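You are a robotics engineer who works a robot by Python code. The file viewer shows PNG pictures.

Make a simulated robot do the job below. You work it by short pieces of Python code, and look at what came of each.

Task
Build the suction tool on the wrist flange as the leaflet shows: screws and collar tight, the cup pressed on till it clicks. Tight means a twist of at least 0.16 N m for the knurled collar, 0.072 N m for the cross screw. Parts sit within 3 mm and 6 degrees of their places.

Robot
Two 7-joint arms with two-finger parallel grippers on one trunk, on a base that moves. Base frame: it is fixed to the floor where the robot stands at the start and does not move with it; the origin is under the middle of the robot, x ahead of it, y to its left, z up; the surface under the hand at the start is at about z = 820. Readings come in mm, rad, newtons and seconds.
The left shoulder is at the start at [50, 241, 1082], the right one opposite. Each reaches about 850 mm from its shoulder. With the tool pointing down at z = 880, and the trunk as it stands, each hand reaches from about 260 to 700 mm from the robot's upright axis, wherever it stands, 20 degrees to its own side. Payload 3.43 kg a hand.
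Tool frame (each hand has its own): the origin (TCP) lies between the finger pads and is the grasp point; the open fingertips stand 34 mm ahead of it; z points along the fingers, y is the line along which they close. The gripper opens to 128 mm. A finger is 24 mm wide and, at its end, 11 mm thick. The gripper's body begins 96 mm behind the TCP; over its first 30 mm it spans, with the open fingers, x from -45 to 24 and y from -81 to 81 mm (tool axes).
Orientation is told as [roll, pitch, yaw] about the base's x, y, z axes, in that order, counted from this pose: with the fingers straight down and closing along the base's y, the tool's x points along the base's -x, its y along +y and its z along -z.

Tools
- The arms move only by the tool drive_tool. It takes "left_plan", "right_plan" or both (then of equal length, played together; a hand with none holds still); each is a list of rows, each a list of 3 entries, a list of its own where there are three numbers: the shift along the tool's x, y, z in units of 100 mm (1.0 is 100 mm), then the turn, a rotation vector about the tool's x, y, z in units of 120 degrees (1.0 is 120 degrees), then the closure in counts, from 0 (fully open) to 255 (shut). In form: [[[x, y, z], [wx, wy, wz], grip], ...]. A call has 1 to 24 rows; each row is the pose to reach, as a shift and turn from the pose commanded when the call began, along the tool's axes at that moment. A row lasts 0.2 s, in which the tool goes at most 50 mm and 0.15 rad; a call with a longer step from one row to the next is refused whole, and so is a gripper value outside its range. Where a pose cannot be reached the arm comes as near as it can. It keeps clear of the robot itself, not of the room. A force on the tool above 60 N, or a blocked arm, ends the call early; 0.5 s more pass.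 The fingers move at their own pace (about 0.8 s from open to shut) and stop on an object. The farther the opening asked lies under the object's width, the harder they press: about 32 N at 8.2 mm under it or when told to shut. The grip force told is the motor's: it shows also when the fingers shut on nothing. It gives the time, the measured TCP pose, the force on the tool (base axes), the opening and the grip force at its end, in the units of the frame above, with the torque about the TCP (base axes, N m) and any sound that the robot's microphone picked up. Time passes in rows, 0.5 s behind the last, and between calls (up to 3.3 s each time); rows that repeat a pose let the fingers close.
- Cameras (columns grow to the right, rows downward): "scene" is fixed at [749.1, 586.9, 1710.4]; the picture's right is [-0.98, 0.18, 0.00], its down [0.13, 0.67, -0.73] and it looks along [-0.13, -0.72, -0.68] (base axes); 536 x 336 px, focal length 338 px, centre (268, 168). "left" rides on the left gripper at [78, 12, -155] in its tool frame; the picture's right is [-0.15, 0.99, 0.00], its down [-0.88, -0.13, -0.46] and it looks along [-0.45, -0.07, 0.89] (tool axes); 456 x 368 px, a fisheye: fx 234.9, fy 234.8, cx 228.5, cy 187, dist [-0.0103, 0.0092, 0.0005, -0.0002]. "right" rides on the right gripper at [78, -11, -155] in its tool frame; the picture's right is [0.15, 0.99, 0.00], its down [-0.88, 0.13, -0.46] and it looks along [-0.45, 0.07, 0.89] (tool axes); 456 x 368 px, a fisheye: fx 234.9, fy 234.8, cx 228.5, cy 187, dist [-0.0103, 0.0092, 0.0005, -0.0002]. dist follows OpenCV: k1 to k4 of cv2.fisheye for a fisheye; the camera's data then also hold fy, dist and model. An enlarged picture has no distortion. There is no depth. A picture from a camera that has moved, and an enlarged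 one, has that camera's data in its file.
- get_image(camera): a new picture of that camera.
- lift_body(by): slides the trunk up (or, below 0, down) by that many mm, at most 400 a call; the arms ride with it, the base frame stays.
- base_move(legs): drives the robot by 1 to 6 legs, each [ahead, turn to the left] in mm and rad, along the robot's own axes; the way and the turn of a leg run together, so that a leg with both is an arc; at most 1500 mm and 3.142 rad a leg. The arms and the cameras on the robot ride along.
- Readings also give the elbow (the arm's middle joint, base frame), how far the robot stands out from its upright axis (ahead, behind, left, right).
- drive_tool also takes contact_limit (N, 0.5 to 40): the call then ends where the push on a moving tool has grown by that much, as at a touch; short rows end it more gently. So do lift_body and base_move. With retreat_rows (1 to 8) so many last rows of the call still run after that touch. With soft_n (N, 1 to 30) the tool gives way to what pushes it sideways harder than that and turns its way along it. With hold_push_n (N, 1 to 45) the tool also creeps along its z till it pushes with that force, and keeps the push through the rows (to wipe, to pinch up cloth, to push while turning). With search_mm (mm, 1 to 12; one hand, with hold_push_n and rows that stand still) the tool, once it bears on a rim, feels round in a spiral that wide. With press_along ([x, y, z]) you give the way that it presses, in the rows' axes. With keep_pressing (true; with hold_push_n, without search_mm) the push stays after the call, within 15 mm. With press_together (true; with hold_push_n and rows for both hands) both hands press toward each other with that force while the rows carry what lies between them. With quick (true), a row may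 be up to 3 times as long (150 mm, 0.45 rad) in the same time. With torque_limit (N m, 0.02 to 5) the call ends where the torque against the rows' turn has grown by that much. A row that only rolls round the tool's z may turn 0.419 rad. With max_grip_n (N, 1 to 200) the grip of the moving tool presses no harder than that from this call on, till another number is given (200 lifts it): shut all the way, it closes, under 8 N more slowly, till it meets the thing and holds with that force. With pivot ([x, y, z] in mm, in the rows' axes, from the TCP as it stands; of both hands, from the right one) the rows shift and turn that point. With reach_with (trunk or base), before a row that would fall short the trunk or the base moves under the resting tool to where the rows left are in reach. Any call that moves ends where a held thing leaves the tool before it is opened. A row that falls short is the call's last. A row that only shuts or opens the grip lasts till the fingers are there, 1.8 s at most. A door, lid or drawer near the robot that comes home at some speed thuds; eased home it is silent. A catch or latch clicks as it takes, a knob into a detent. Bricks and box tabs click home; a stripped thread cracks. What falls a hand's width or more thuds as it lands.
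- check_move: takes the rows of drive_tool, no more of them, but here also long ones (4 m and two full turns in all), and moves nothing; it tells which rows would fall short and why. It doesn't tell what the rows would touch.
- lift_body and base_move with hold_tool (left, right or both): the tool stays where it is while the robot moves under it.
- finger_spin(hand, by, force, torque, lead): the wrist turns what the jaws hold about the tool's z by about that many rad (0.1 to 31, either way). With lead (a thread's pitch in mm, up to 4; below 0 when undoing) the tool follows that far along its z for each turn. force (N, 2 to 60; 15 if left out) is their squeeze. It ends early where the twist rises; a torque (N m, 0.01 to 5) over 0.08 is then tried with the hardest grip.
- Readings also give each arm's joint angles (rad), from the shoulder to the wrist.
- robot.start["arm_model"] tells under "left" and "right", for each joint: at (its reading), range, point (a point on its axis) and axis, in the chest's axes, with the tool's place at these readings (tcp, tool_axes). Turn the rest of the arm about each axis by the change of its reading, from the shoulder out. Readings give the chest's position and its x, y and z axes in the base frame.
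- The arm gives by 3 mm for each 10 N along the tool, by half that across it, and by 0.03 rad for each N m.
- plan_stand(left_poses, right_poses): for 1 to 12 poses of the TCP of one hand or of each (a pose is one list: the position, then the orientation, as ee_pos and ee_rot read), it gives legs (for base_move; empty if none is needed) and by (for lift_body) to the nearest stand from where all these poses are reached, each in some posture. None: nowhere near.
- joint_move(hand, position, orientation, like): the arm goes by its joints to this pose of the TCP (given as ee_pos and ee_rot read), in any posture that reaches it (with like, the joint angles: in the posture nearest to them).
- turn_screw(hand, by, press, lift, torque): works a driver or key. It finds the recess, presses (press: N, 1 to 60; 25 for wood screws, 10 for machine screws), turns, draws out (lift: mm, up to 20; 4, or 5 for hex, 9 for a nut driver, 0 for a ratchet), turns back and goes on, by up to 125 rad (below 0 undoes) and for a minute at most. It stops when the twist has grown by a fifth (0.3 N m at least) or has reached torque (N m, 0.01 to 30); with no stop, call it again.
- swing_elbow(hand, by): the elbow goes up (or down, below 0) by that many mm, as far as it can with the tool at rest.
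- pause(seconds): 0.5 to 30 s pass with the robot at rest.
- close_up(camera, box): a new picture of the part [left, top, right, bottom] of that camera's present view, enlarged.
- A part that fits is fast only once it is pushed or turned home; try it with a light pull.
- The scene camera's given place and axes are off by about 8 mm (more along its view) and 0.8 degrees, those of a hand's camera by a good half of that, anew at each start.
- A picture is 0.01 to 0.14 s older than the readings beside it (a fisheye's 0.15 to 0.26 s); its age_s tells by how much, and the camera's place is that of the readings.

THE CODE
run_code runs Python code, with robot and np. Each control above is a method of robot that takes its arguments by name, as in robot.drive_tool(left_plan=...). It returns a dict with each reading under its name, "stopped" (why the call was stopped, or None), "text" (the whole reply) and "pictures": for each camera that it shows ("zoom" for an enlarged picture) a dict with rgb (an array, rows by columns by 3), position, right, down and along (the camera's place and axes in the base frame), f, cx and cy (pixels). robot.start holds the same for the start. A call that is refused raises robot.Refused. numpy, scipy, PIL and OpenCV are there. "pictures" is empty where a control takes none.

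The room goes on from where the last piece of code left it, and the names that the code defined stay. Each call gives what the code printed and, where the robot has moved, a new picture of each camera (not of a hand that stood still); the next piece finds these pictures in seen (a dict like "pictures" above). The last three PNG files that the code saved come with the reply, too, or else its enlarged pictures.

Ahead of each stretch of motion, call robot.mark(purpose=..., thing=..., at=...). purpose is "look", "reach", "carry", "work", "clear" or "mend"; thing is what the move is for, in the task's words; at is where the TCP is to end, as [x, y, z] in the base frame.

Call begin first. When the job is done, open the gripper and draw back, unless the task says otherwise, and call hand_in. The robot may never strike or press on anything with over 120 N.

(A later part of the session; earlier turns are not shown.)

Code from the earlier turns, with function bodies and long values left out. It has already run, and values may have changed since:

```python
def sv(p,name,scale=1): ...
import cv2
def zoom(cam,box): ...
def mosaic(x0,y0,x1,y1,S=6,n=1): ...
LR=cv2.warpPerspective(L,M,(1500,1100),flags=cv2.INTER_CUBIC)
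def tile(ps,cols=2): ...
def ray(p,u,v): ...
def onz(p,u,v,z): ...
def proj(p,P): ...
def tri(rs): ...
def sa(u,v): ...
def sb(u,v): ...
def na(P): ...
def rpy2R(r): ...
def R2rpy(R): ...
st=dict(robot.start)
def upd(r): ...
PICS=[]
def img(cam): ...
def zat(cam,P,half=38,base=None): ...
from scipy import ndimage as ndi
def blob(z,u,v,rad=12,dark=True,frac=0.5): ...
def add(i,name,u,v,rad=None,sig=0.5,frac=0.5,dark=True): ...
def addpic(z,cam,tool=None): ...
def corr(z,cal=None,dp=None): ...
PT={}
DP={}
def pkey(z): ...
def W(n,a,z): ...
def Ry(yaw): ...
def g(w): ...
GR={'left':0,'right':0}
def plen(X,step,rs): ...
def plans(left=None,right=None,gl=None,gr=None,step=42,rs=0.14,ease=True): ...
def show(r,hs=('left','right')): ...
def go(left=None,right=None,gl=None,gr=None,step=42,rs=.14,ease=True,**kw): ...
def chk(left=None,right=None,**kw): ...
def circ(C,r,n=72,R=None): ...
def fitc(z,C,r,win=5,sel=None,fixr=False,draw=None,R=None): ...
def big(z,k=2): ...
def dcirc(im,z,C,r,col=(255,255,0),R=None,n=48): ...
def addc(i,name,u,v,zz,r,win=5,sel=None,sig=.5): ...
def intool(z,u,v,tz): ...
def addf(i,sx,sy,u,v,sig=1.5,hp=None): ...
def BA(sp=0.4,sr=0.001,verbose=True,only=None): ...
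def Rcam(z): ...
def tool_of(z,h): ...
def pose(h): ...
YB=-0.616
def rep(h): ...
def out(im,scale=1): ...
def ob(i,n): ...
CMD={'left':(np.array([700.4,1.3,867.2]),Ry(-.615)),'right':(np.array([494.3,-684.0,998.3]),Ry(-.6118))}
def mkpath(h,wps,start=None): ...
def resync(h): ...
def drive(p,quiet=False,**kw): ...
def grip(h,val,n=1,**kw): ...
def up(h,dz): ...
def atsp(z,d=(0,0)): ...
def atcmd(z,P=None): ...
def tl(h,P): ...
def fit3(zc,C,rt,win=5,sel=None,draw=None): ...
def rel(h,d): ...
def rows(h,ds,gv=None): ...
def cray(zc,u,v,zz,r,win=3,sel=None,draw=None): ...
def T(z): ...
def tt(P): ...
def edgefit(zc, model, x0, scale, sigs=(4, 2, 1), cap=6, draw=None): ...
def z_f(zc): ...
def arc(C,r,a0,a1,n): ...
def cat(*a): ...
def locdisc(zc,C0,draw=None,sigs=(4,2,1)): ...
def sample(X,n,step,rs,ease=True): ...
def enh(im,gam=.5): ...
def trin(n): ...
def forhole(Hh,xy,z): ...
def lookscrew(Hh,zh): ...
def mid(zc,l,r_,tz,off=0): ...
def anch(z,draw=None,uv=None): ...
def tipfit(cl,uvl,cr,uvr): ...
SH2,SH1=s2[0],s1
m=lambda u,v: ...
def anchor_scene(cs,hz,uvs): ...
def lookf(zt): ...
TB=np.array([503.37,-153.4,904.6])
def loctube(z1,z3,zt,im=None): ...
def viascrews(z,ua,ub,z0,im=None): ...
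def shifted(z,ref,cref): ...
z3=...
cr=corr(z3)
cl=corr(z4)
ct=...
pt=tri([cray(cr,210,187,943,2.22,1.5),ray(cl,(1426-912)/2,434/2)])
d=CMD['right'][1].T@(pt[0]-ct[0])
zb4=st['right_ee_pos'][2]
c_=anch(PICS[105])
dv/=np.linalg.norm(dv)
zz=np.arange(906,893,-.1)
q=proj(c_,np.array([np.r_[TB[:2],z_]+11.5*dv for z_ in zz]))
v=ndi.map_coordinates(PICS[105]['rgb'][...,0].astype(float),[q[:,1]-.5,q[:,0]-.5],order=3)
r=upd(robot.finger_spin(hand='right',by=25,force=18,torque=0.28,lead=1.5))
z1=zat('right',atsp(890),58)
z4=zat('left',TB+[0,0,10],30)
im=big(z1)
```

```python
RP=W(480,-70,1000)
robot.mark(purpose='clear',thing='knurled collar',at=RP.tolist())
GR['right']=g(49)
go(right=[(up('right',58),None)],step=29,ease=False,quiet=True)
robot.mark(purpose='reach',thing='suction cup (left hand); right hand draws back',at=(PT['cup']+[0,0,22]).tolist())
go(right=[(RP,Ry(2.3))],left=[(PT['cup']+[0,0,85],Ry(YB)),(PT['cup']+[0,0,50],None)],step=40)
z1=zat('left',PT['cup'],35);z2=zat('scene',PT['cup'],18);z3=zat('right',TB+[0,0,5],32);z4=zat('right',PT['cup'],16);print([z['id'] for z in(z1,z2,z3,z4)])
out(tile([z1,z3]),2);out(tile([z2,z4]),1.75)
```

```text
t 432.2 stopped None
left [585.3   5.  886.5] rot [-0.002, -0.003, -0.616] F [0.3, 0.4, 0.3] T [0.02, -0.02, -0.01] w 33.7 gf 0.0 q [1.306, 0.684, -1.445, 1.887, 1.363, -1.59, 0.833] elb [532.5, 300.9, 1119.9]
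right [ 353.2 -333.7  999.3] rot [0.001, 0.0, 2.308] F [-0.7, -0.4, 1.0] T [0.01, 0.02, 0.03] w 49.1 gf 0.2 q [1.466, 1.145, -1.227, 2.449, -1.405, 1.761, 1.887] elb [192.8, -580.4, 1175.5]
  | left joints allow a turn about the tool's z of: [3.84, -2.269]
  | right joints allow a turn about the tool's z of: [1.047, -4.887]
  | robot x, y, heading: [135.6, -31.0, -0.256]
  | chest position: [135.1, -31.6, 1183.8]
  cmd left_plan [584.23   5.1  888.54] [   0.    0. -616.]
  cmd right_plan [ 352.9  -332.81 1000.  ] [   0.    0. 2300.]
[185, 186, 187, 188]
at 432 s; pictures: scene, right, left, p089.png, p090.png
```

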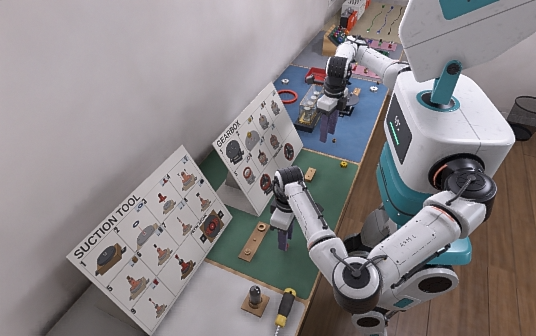

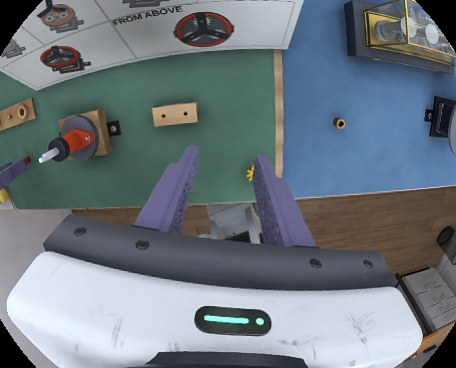

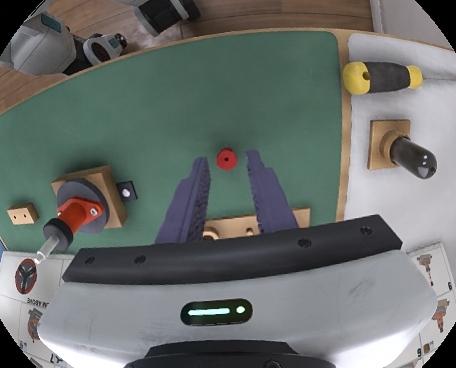

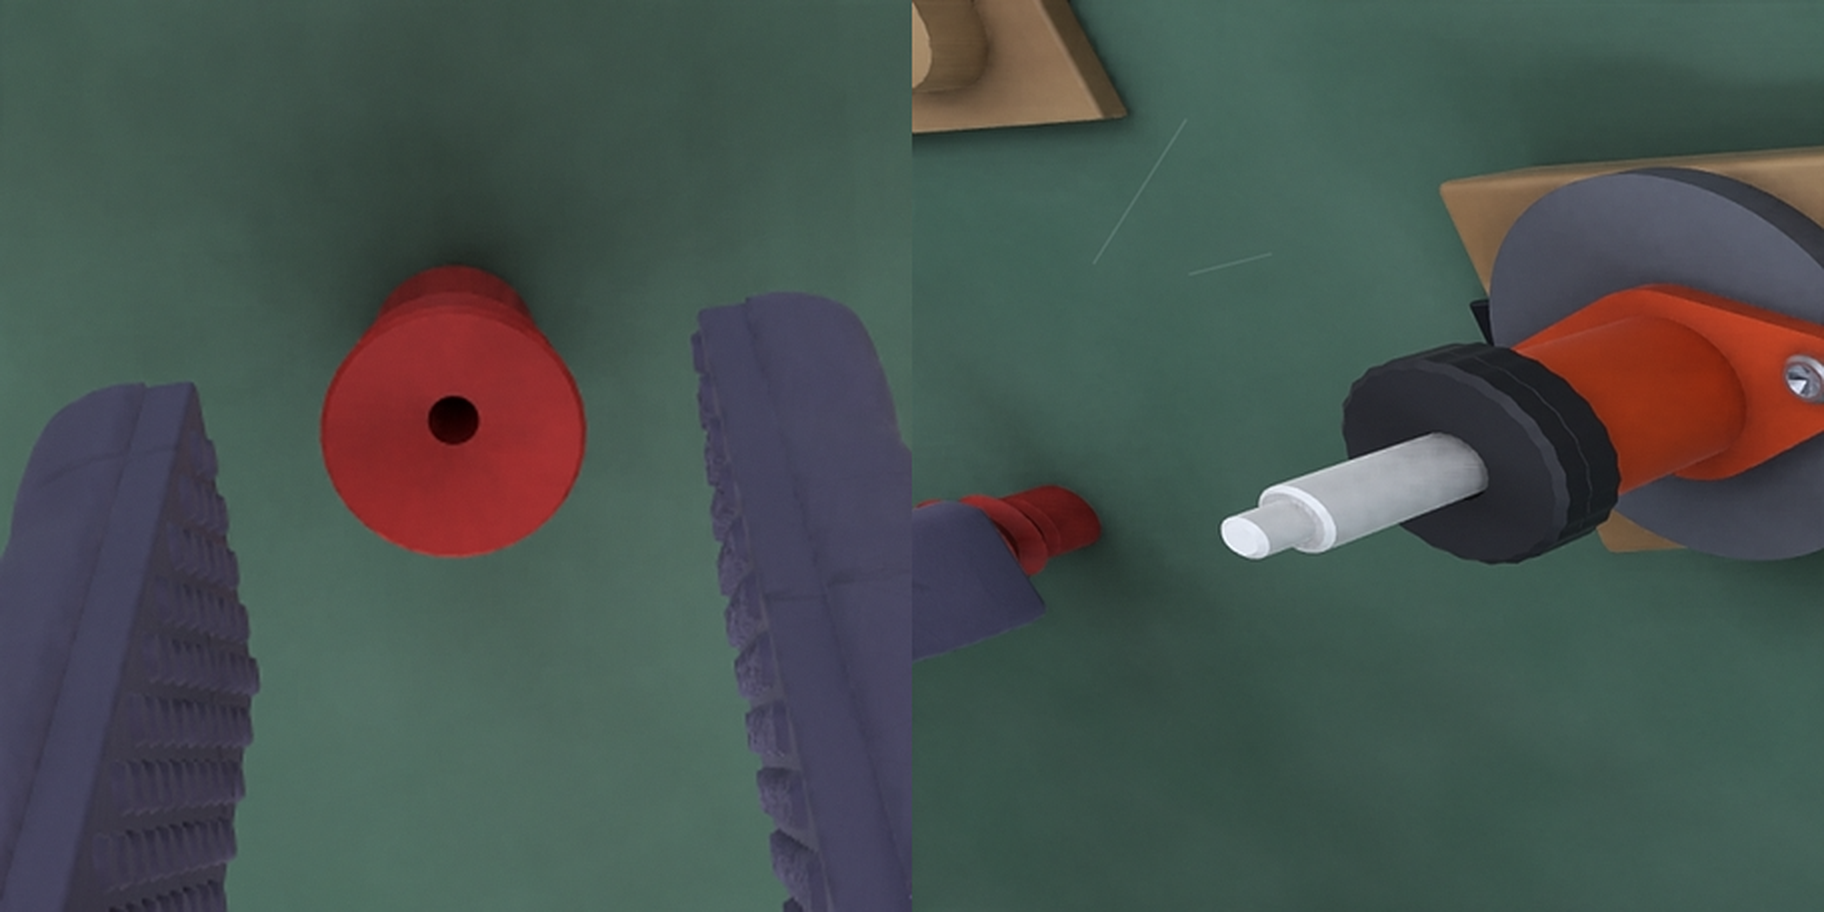

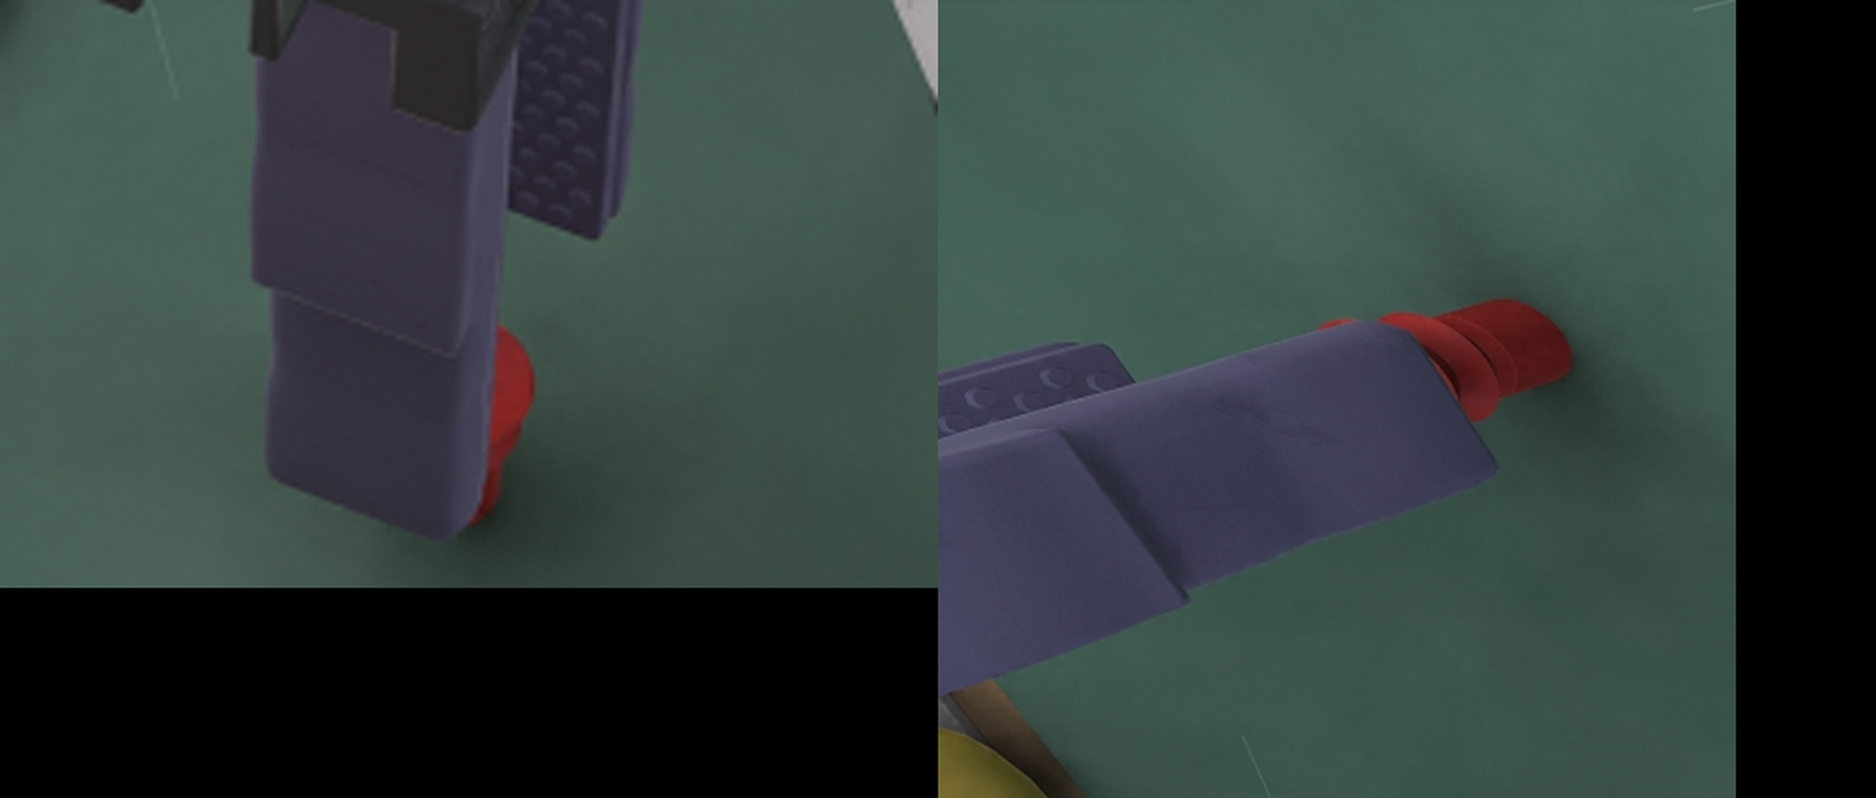

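```python
rs_=[]
for i in(11,29,39,49,21):
    c_=corr(PICS[i],None,DP.get(pkey(PICS[i])));C,r_,e=fitc(c_,PT['cup']+[0,0,3],10.3,4);print(i,C,r_,e);rs_.append(ray(c_,*proj(c_,C)))
print(tri(rs_),PT['cup'])
zc=T(PICS[185]);im=big(PICS[185]);p,R=PICS[185]['tool'];print(R.T@(PT['cup']-p))
for zz in(48,49,50):
    h_=fitc(zc,onz(zc,227,210,-zz),2,2);l_=fitc(zc,h_[0]+[0,0,3],10.3,4,[(0,180)],draw=im);f_=fitc(zc,h_[0]-[0,0,17.5],6.8,4,[(225,315)],True,im);print(tt(h_[0]),h_[1],tt(l_[0]),l_[1],tt(f_[0]))
cs=anchor_scene(corr(PICS[186]),PICS[185],{(1,-1):(597/1.75,241/1.75)})
out(tile([im[200:700,200:700],cv2.resize(LR[752:822,305:400],None,fx=7,fy=7,interpolation=cv2.INTER_CUBIC)]))
```

```text
11 [584.06   4.77 841.54] 9.809377836713578 0.2556443315532506
29 [584.19   5.02 841.54] 9.979697918320685 0.012490997310655519
39 [584.26   5.1  841.54] 9.991598360199047 0.18750280226017255
49 [584.36   5.19 841.54] 10.011869007511287 0.01686743178199329
21 [584.28   4.97 841.54] 9.943058002443047 0.24966132368029292
(array([584.22,   5.05, 841.82]), array([0.13, 0.03, 0.16, 0.03, 0.08])) [584.23   5.1  838.54]
[-0.26 -1.05 47.01]
[ 1.43 -0.84 48.  ] 1.939514888577554 [ 1.42 -0.84 45.  ] 9.982988734097473 [ 1.38 -0.79 65.5 ]
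[ 1.07 -0.89 49.  ] 1.9484634681129775 [ 1.06 -0.9  46.  ] 10.031329082584643 [ 1.08 -0.83 66.5 ]
[ 0.71 -0.94 50.  ] 1.9572073483893908 [ 0.69 -0.95 47.  ] 10.079905463987618 [ 0.78 -0.88 67.5 ]
shift [array([-0.14,  1.35, -0.89])]
at 432 s; pictures: p091.png
```

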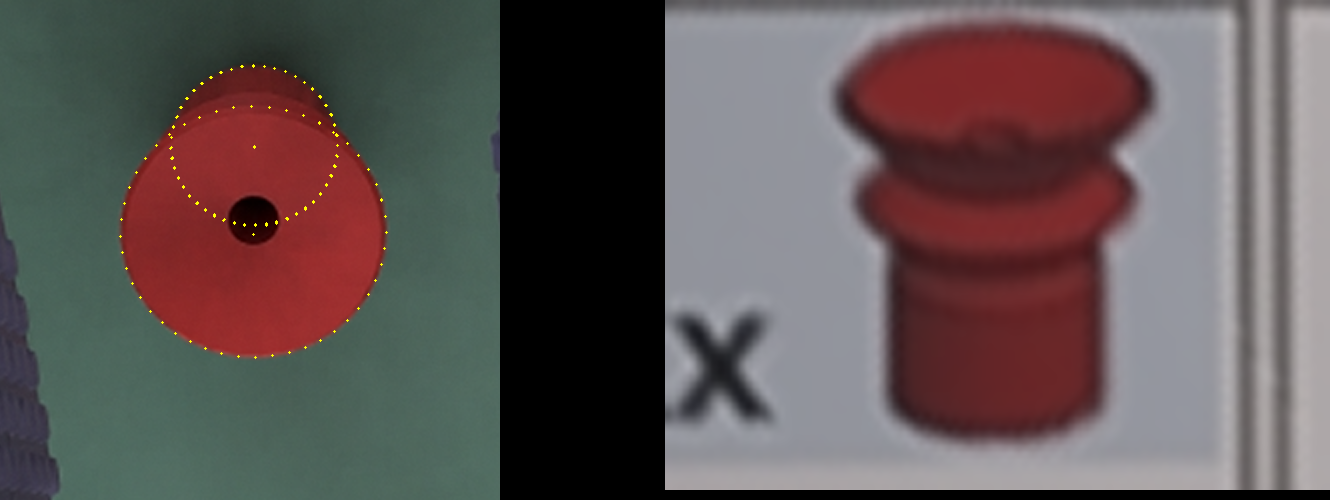

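```python
go(left=[(rel('left',[1.35,-1,9]),None),(rel('left',[1.35,-1,25]),None)],step=10,quiet=True)
grip('left',255,max_grip_n=30)
PLT=np.array([503.4,-153.6,946])
if 14<st['left_gripper_width']<21:
    robot.mark(purpose='carry',thing='suction cup',at=(PLT+[0,0,41]).tolist())
    go(left=[(up('left',50),None),(W(485,280,985),None),(W(499,185,1012),None),(PLT+[0,0,60],None),(PLT+[0,0,47],None)],step=35)
    upd(robot.pause(seconds=.5))
    z1=zat('left',atsp(900),55);z3=zat('right',PLT+[0,0,0],20);z4=zat('right',atsp(865),45);print(z1['id'],z3['id'],z4['id'])
    out(tile([z1,z3]),2)
```

```text
t 434.1 stopped None
left [584.4   4.8 862.7] rot [-0.002, -0.001, -0.616] F [-0.2, -0.3, -0.3] T [0.02, 0.02, 0.0] w 17.9 gf 31.9 q [1.26, 0.681, -1.468, 1.873, 1.314, -1.55, 0.827] elb [528.9, 299.4, 1108.7]
  | left joints allow a turn about the tool's z of: [3.84, -2.269]
  | robot x, y, heading: [135.6, -31.0, -0.256]
  | chest position: [135.1, -31.6, 1183.8]
  cmd left_plan [582.55   5.06 863.54] [   0.    0. -616.]
t 436.4 stopped None
left [ 503.8 -153.8  990.6] rot [-0.002, -0.003, -0.616] F [-0.5, 0.1, -0.5] T [0.02, 0.0, 0.02] w 18.1 gf 32.0 q [1.58, 0.168, -1.447, 1.709, 1.595, -1.691, 1.19] elb [552.3, 139.6, 1189.3]
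  | left joints allow a turn about the tool's z of: [4.189, -1.745]
  | robot x, y, heading: [135.6, -31.0, -0.256]
  | chest position: [135.1, -31.8, 1183.9]
  cmd left_plan [ 503.4 -153.6  993. ] [   0.    0. -616.]
189 190 191
at 437 s; pictures: scene, left, p092.png
```

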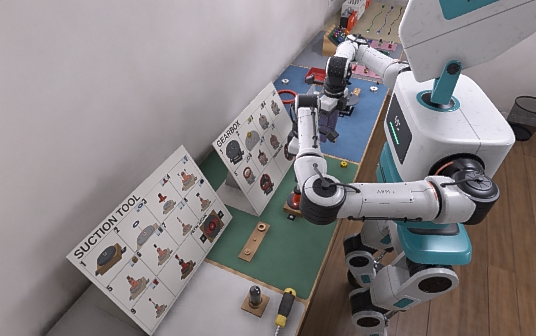

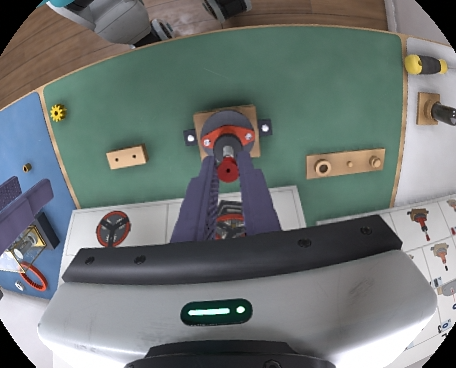

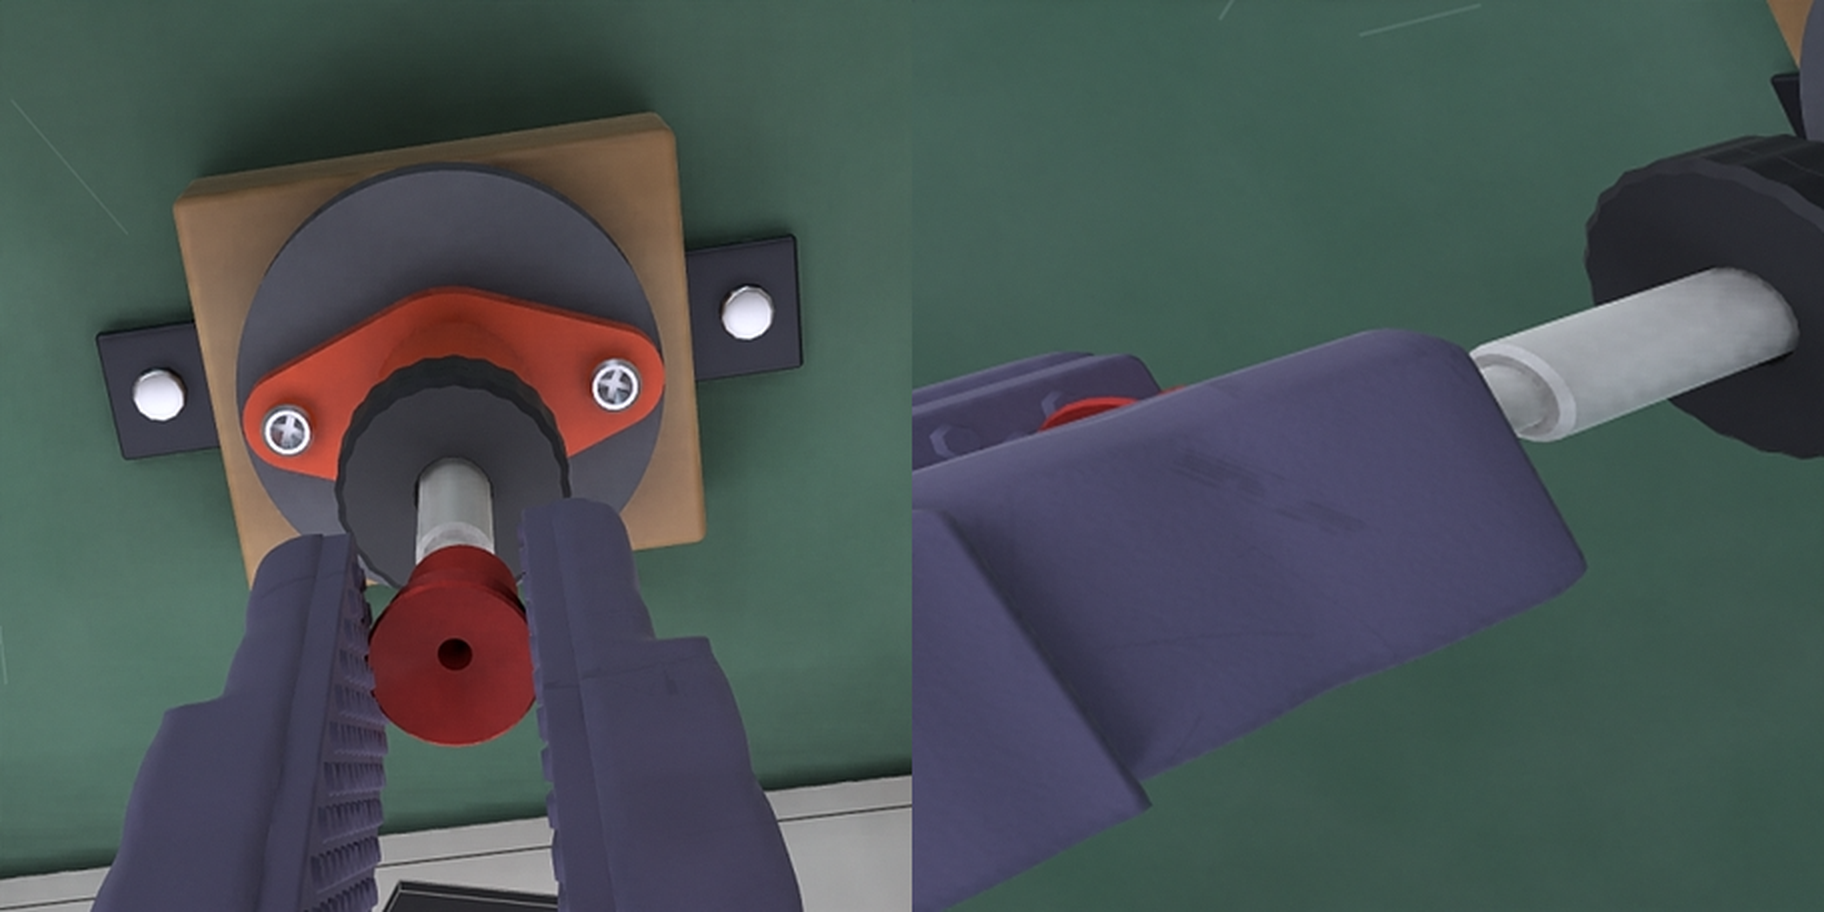

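```python
c183=anch(PICS[183]);c191=anch(PICS[191]);c187=shifted(PICS[187],PICS[191],c191);c190=shifted(PICS[190],PICS[191],c191);c189=anch(PICS[189])
pt=tri([cray(c183,214.5,318,945,2.22,1.5),ray(c187,(1240-912)/2,536/2)]);print('plunger top',pt)
z3=zat('left',PLT,28);zc=T(z3);im=enh(big(z3),.7)
M=viascrews(PICS[189],(143.5,215.5),(307.5,193.5),126);print('screws',tt(M),'disc',tt(locdisc(T(PICS[189]),M-[0,0,10.4],None,(2,1))[0]))
h_=fitc(zc,tt([0,.2,23.2]),1.94,4,draw=im);l_=fitc(zc,h_[0]+[0,0,3],10,4,[(40,140),(230,310)],draw=im);f_=fitc(zc,h_[0]-[0,0,17.5],6.8,4,[(225,315)],True,im);print('cup',tt(h_[0]),h_[1],tt(l_[0]),l_[1],tt(f_[0]))
sh_=fitc(zc,M+[0,0,pt[0][2]-9.5-865],5.06,4,[(185,355)],True,im);print('shoulder',tt(sh_[0]),sh_[2])
p,R=PICS[189]['tool'];p=p+c189['position']-corr(PICS[189])['position'];print('top in tool',R.T@(pt[0]-p))
i2=big(PICS[190]);dcirc(i2,c190,p+R@tt(l_[0]),10);dcirc(i2,c190,pt[0]-[0,0,9.5],5.06)
out(tile([im,i2]))
```

```text
right shift [-0.74 -0.28 -2.28] 2.9952265451105315
right shift [-0.38 -0.82 -1.77] 3.5311021364726147
left shift [-0.63  0.83  0.62] 3.013446670417249
plunger top (array([ 504.2 , -153.63,  945.6 ]), array([0.22, 0.22]))
screws [ -0.11   0.36 125.86] disc [  0.29   0.48 134.33]
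cup [-0.34  0.42 23.2 ] 1.949888247324632 [-0.39  0.47 20.2 ] 9.987091579430976 [-0.34  1.28 40.7 ]
shoulder [-0.34  0.63 54.77] 0.2157701117885057
top in tool [-1.53  0.79 45.15]
at 437 s; pictures: p093.png
```

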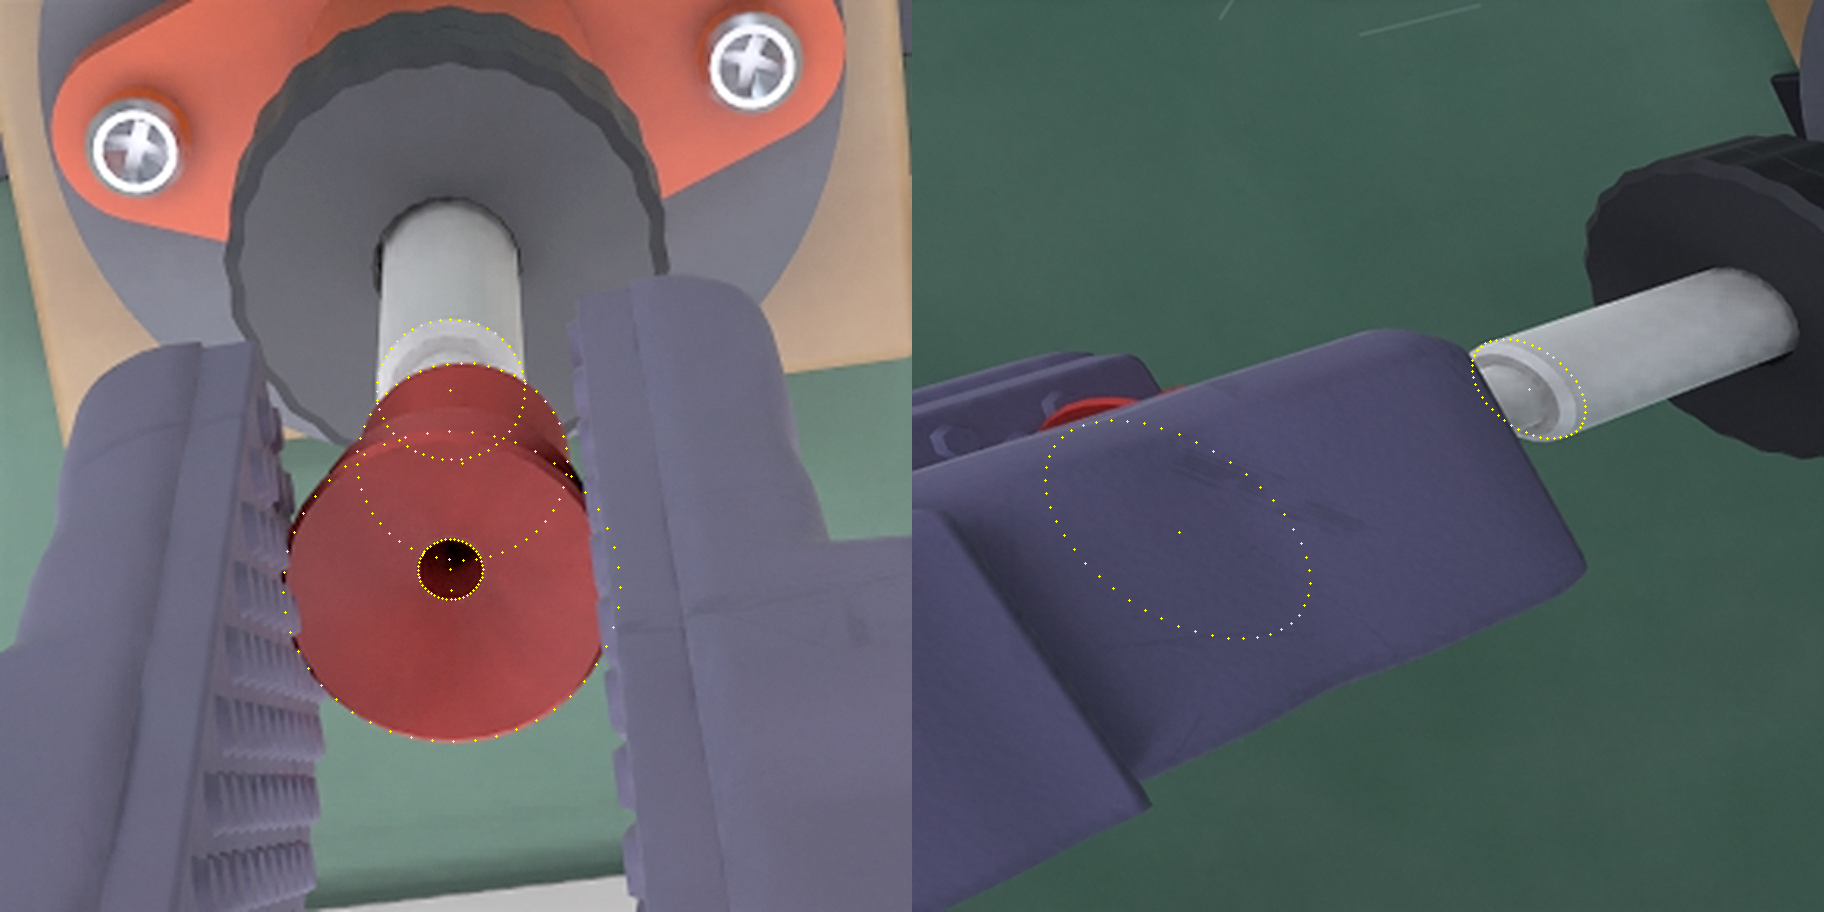

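```python
def cupstate(zs):
    z1=zat('left',atsp(900),45);zc=T(z1);im=enh(big(z1),.7);c_=corr(z1)
    ua,ub=proj(c_,np.r_[SH1[:2],865]),proj(c_,np.r_[SH2[:2],865]);ua=blob(z1,*ua,24,False,.3)[:2];ub=blob(z1,*ub,24,False,.3)[:2]
    M=viascrews(z1,ua,ub,zs,im);h_=fitc(zc,tt([-.34,.42,23.2]),1.94,4,draw=im);f_=fitc(zc,h_[0]-[0,-.5,17.5],6.8,3,[(225,315)],True,im)
    print('screws',tt(M),'cup hole',tt(h_[0]),'foot',tt(f_[0]));out(tile([im,big(zat('right',PLT-[0,0,10],20))]))
zb4=st['left_ee_pos'][2]
drive(rows('left',[[0,.5,1,.02,0,0]]+[[0,1.0,z_,.04,0,0] for z_ in(2,2.8,3.6,4.4,5.2,6,7,8,9,10,11,12,13,14)]),contact_limit=4)
print(zb4-st['left_ee_pos'][2]);cupstate(116)
```

```text
t 439.6 stopped stopped in row 11 (left hand): the force on the tool changed by as much as was asked; the commanded pose now lies on the row's line, as far along as the tool got
left [ 504.3 -153.9  984.6] rot [-0.036, -0.002, -0.616] F [0.1, -0.2, 1.0] T [-0.01, 0.02, -0.02] w 18.1 gf 32.4 q [1.555, 0.194, -1.442, 1.724, 1.588, -1.663, 1.176] elb [554.2, 147.6, 1183.6]
  | left joints allow a turn about the tool's z of: [4.014, -1.745]
  | robot x, y, heading: [135.6, -31.0, -0.256]
  | chest position: [135.0, -31.6, 1183.9]
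  | stopped in row 11 (left hand): the force on the tool changed by as much as was asked; the commanded pose now lies on the row's line, as far along as the tool got
  cmd left_plan [ 503.91 -153.21  984.89] [ -36.44   -1.91 -617.19]
6.0
screws [  0.26   3.37 120.24] cup hole [-0.34  0.42 23.2 ] foot [-0.32  1.27 40.7 ]
at 440 s; pictures: scene, left, p094.png
```

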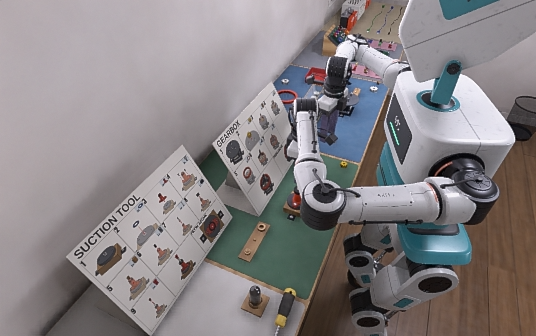

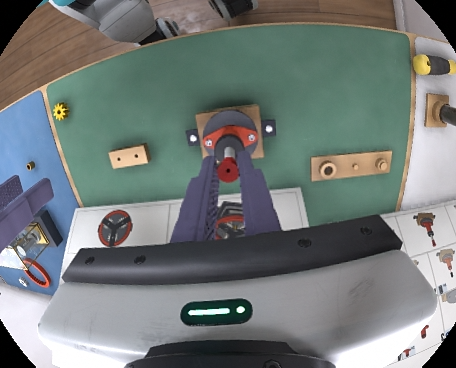

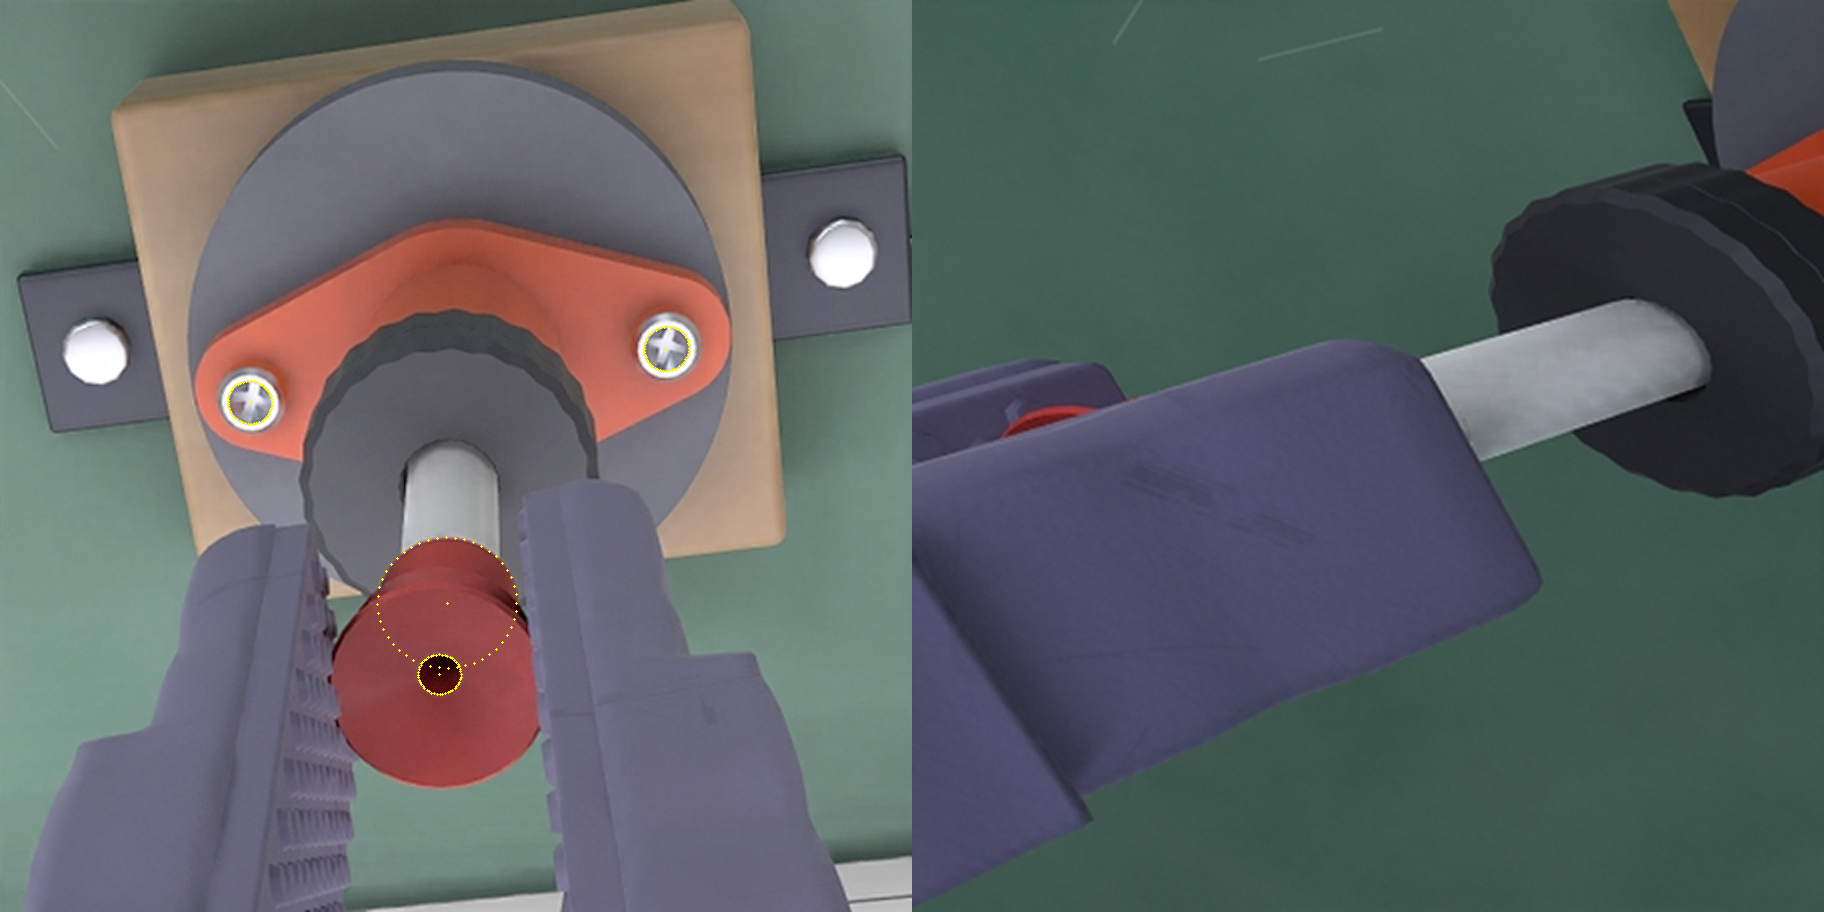

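```python
robot.mark(purpose='work',thing='suction cup (press on till it clicks)',at=up('left',-8).tolist())
dn=CMD['left'][1].T@np.array([0,0,-1.]);zb4=st['left_ee_pos'][2]
r=drive(rows('left',[dn*z_ for z_ in np.arange(1,16.1,1)]),contact_limit=22)
print(zb4-st['left_ee_pos'][2]);cupstate(114)
```

```text
t 443.0 stopped None
left [ 504.1 -154.6  978.4] rot [-0.041, -0.008, -0.616] F [-1.4, 1.5, 18.2] T [0.01, 0.05, -0.02] w 18.1 gf 31.9 q [1.539, 0.195, -1.449, 1.728, 1.569, -1.649, 1.175] elb [554.6, 149.9, 1178.9]
  | left joints allow a turn about the tool's z of: [4.014, -1.745]
  | robot x, y, heading: [135.6, -31.0, -0.256]
  | chest position: [135.0, -30.8, 1186.0]
  | heard: snap
  cmd left_plan [ 503.91 -153.21  968.89] [ -36.44   -1.91 -617.19]
6.2000000000000455
screws [  1.14   4.47 113.75] cup hole [-0.39  0.44 23.2 ] foot [-0.35  1.33 40.7 ]
at 443 s; pictures: scene, left, p095.png
```

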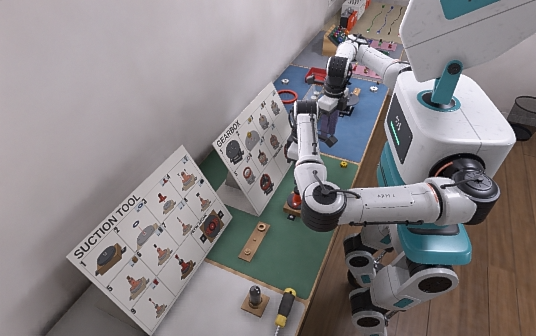

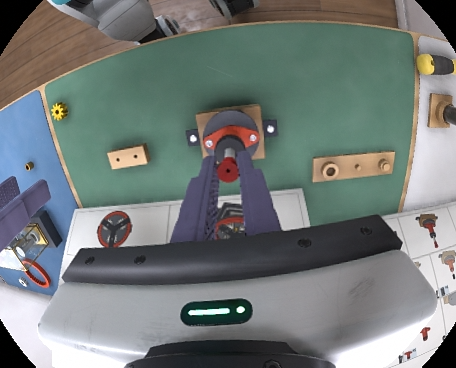

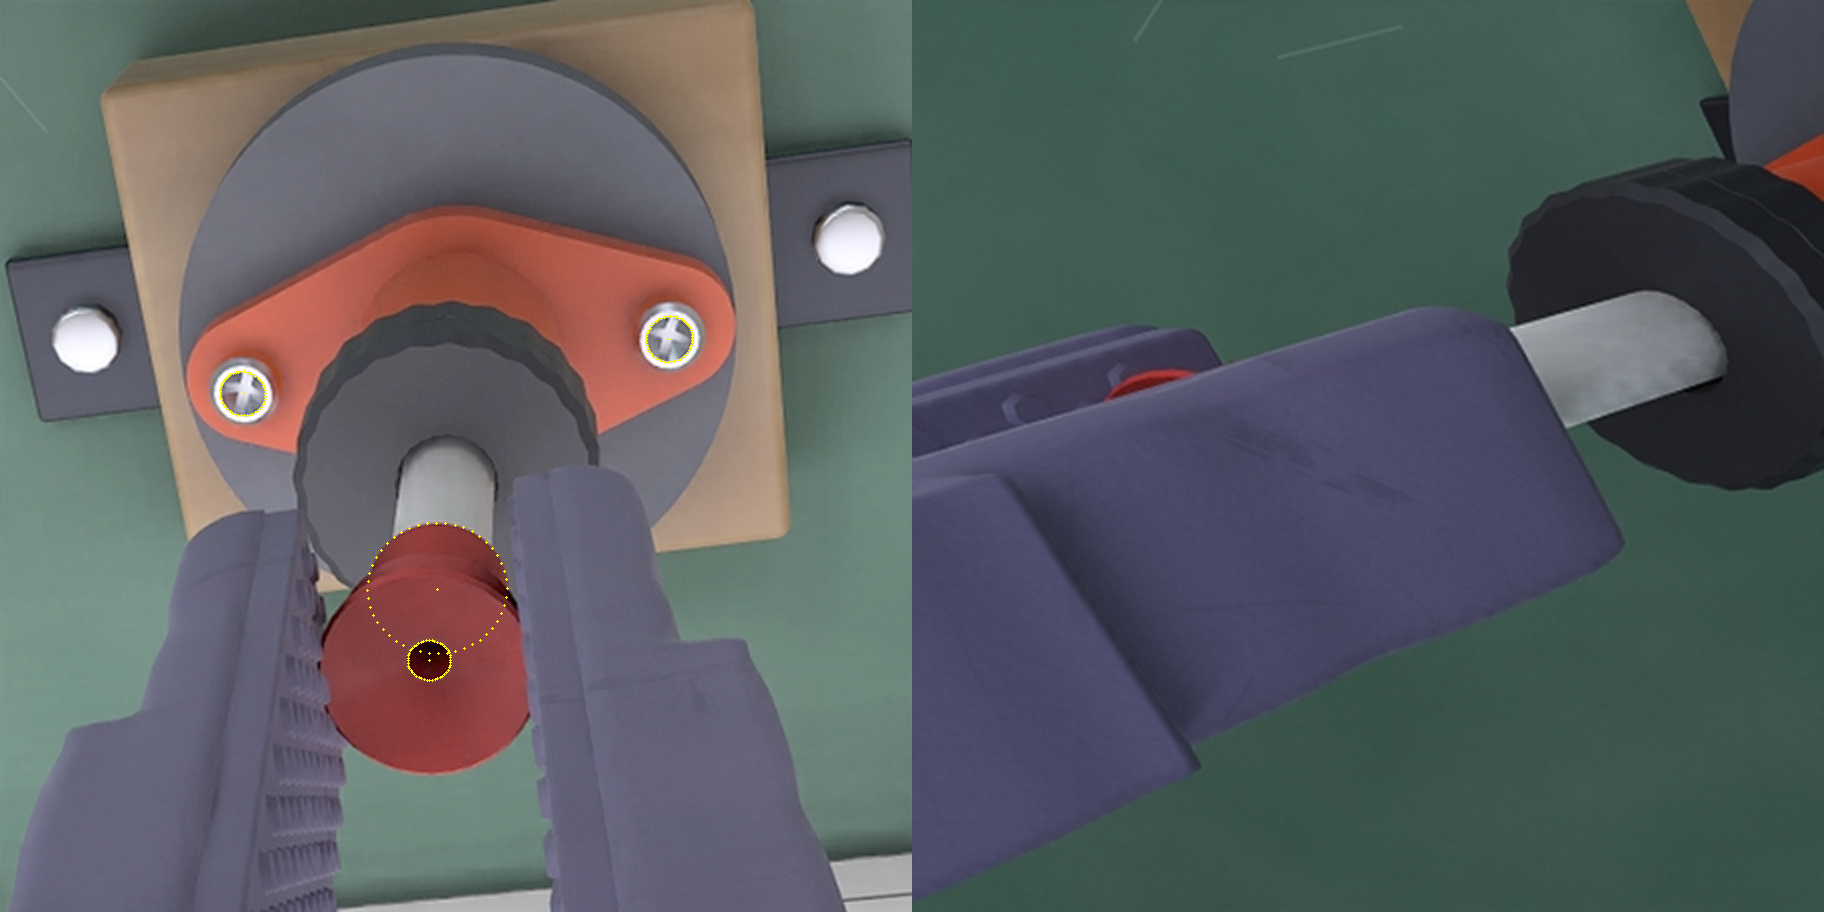

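```python
zr0=zat('right',PLT-[0,0,10],24)
robot.mark(purpose="work",thing="cup (ease off, light pull check)",at=[504,-154,983])
upv=CMD['left'][1].T@np.array([0,0,1.])
r=drive(rows('left',[upv*d for d in (2,4,6,8,8,8)]))
zr1=zat('right',PLT-[0,0,10],24)
out(tile([big(zr0),big(zr1)]))
```

```text
t 444.3 stopped None
left [ 504.2 -154.1  978.9] rot [-0.042, -0.005, -0.617] F [-1.1, 0.2, 4.6] T [-0.01, 0.04, -0.01] w 18.1 gf 32.0 q [1.541, 0.195, -1.447, 1.728, 1.574, -1.655, 1.175] elb [554.6, 149.9, 1178.9]
  | left joints allow a turn about the tool's z of: [4.189, -1.745]
  | robot x, y, heading: [135.6, -31.0, -0.256]
  | chest position: [135.5, -29.7, 1183.4]
  cmd left_plan [ 503.91 -153.21  976.89] [ -36.44   -1.91 -617.19]
at 444 s; pictures: scene, p096.png
```

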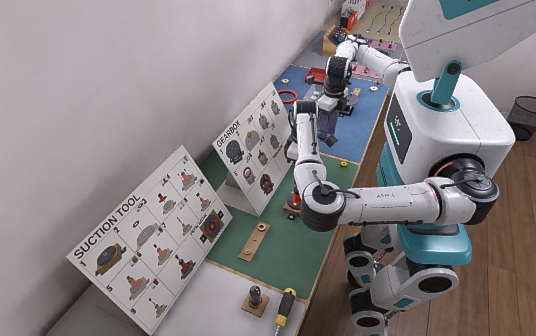

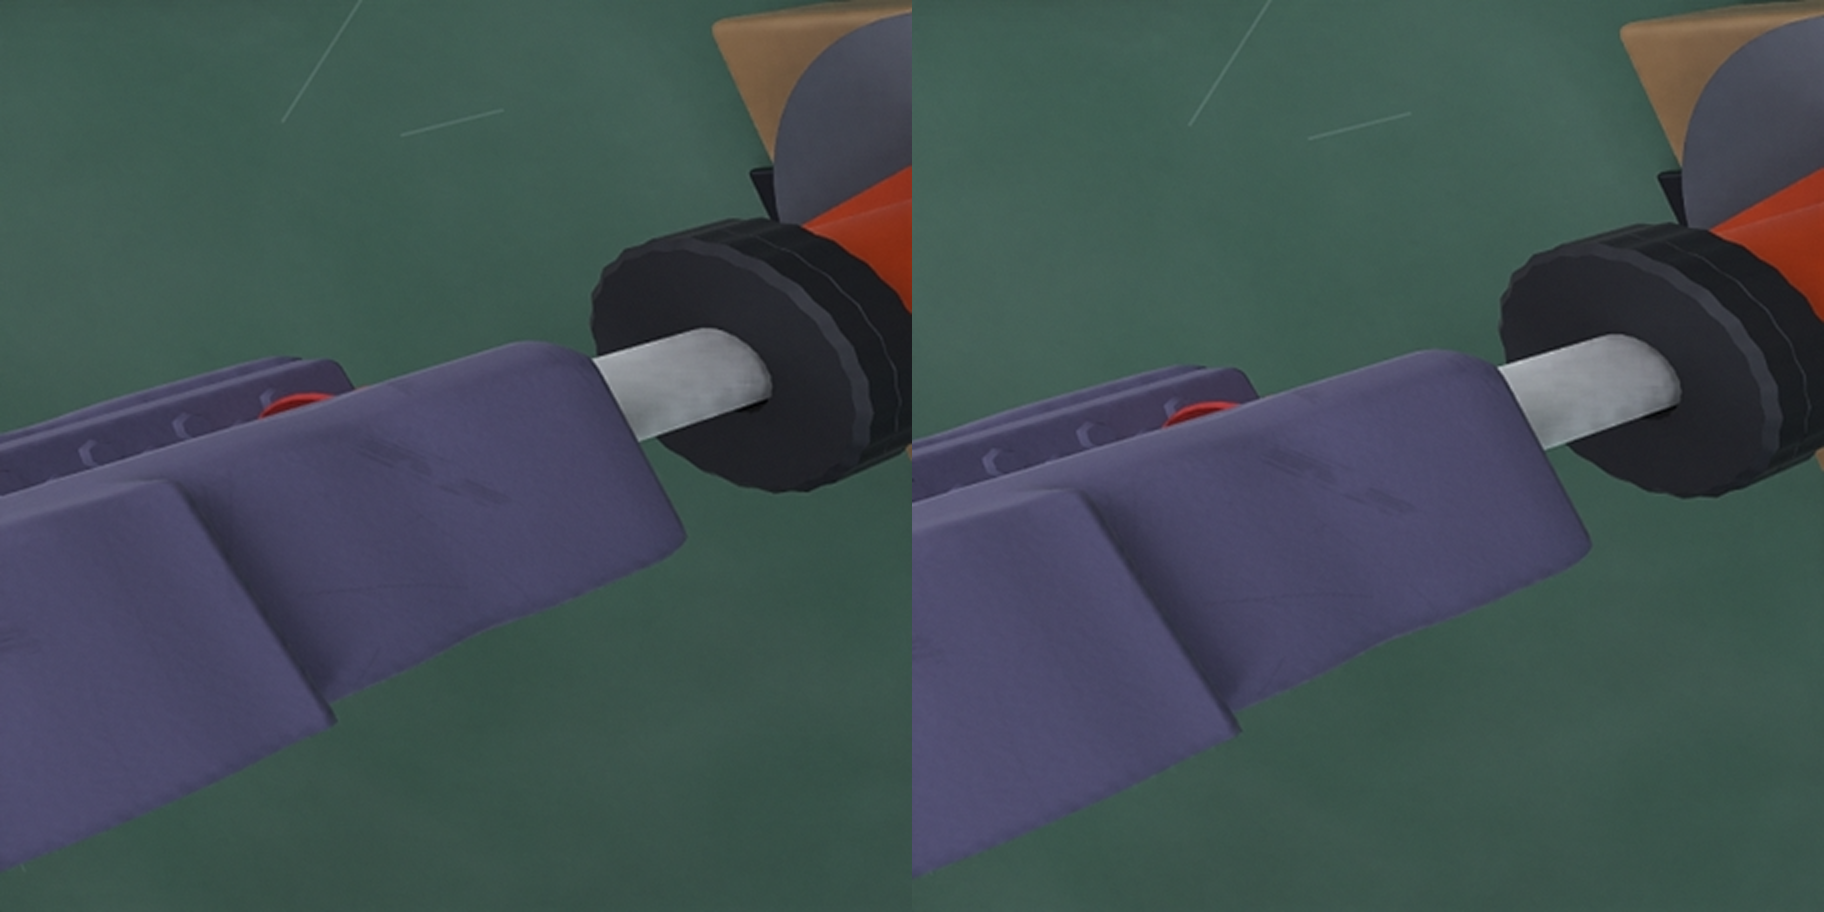

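```python
r=drive(rows('left',[upv*d for d in (1,2,3)]))
r=drive(rows('left',[upv*d for d in np.arange(.5,6.01,.5)]),contact_limit=2.0)
zr2=zat('right',PLT-[0,0,10],24)
out(tile([big(zr1),big(zr2)]))
```

```text
t 445.4 stopped None
left [ 504.5 -152.7  979.7] rot [-0.039, -0.001, -0.614] F [-1.1, -0.8, -0.9] T [-0.05, 0.0, 0.02] w 18.1 gf 32.3 q [1.545, 0.195, -1.443, 1.724, 1.578, -1.66, 1.173] elb [555.8, 151.4, 1178.0]
  | left joints allow a turn about the tool's z of: [4.014, -1.745]
  | robot x, y, heading: [135.6, -31.0, -0.256]
  | chest position: [135.7, -29.8, 1183.4]
  cmd left_plan [ 503.91 -153.21  979.89] [ -36.44   -1.91 -617.19]
t 446.5 stopped stopped in row 3 (left hand): the force on the tool changed by as much as was asked; the commanded pose now lies on the row's line, as far along as the tool got
left [ 504.1 -152.7  979.8] rot [-0.036, -0.001, -0.615] F [-0.4, -0.7, -0.5] T [-0.01, 0.04, 0.03] w 18.1 gf 32.1 q [1.545, 0.195, -1.443, 1.726, 1.576, -1.66, 1.175] elb [555.8, 151.4, 1178.0]
  | left joints allow a turn about the tool's z of: [4.014, -1.745]
  | robot x, y, heading: [135.6, -31.0, -0.256]
  | chest position: [135.7, -29.7, 1183.5]
  | stopped in row 3 (left hand): the force on the tool changed by as much as was asked; the commanded pose now lies on the row's line, as far along as the tool got
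  cmd left_plan [ 503.88 -152.44  979.77] [ -36.13   -0.11 -616.54]
at 446 s; pictures: scene, p097.png
```

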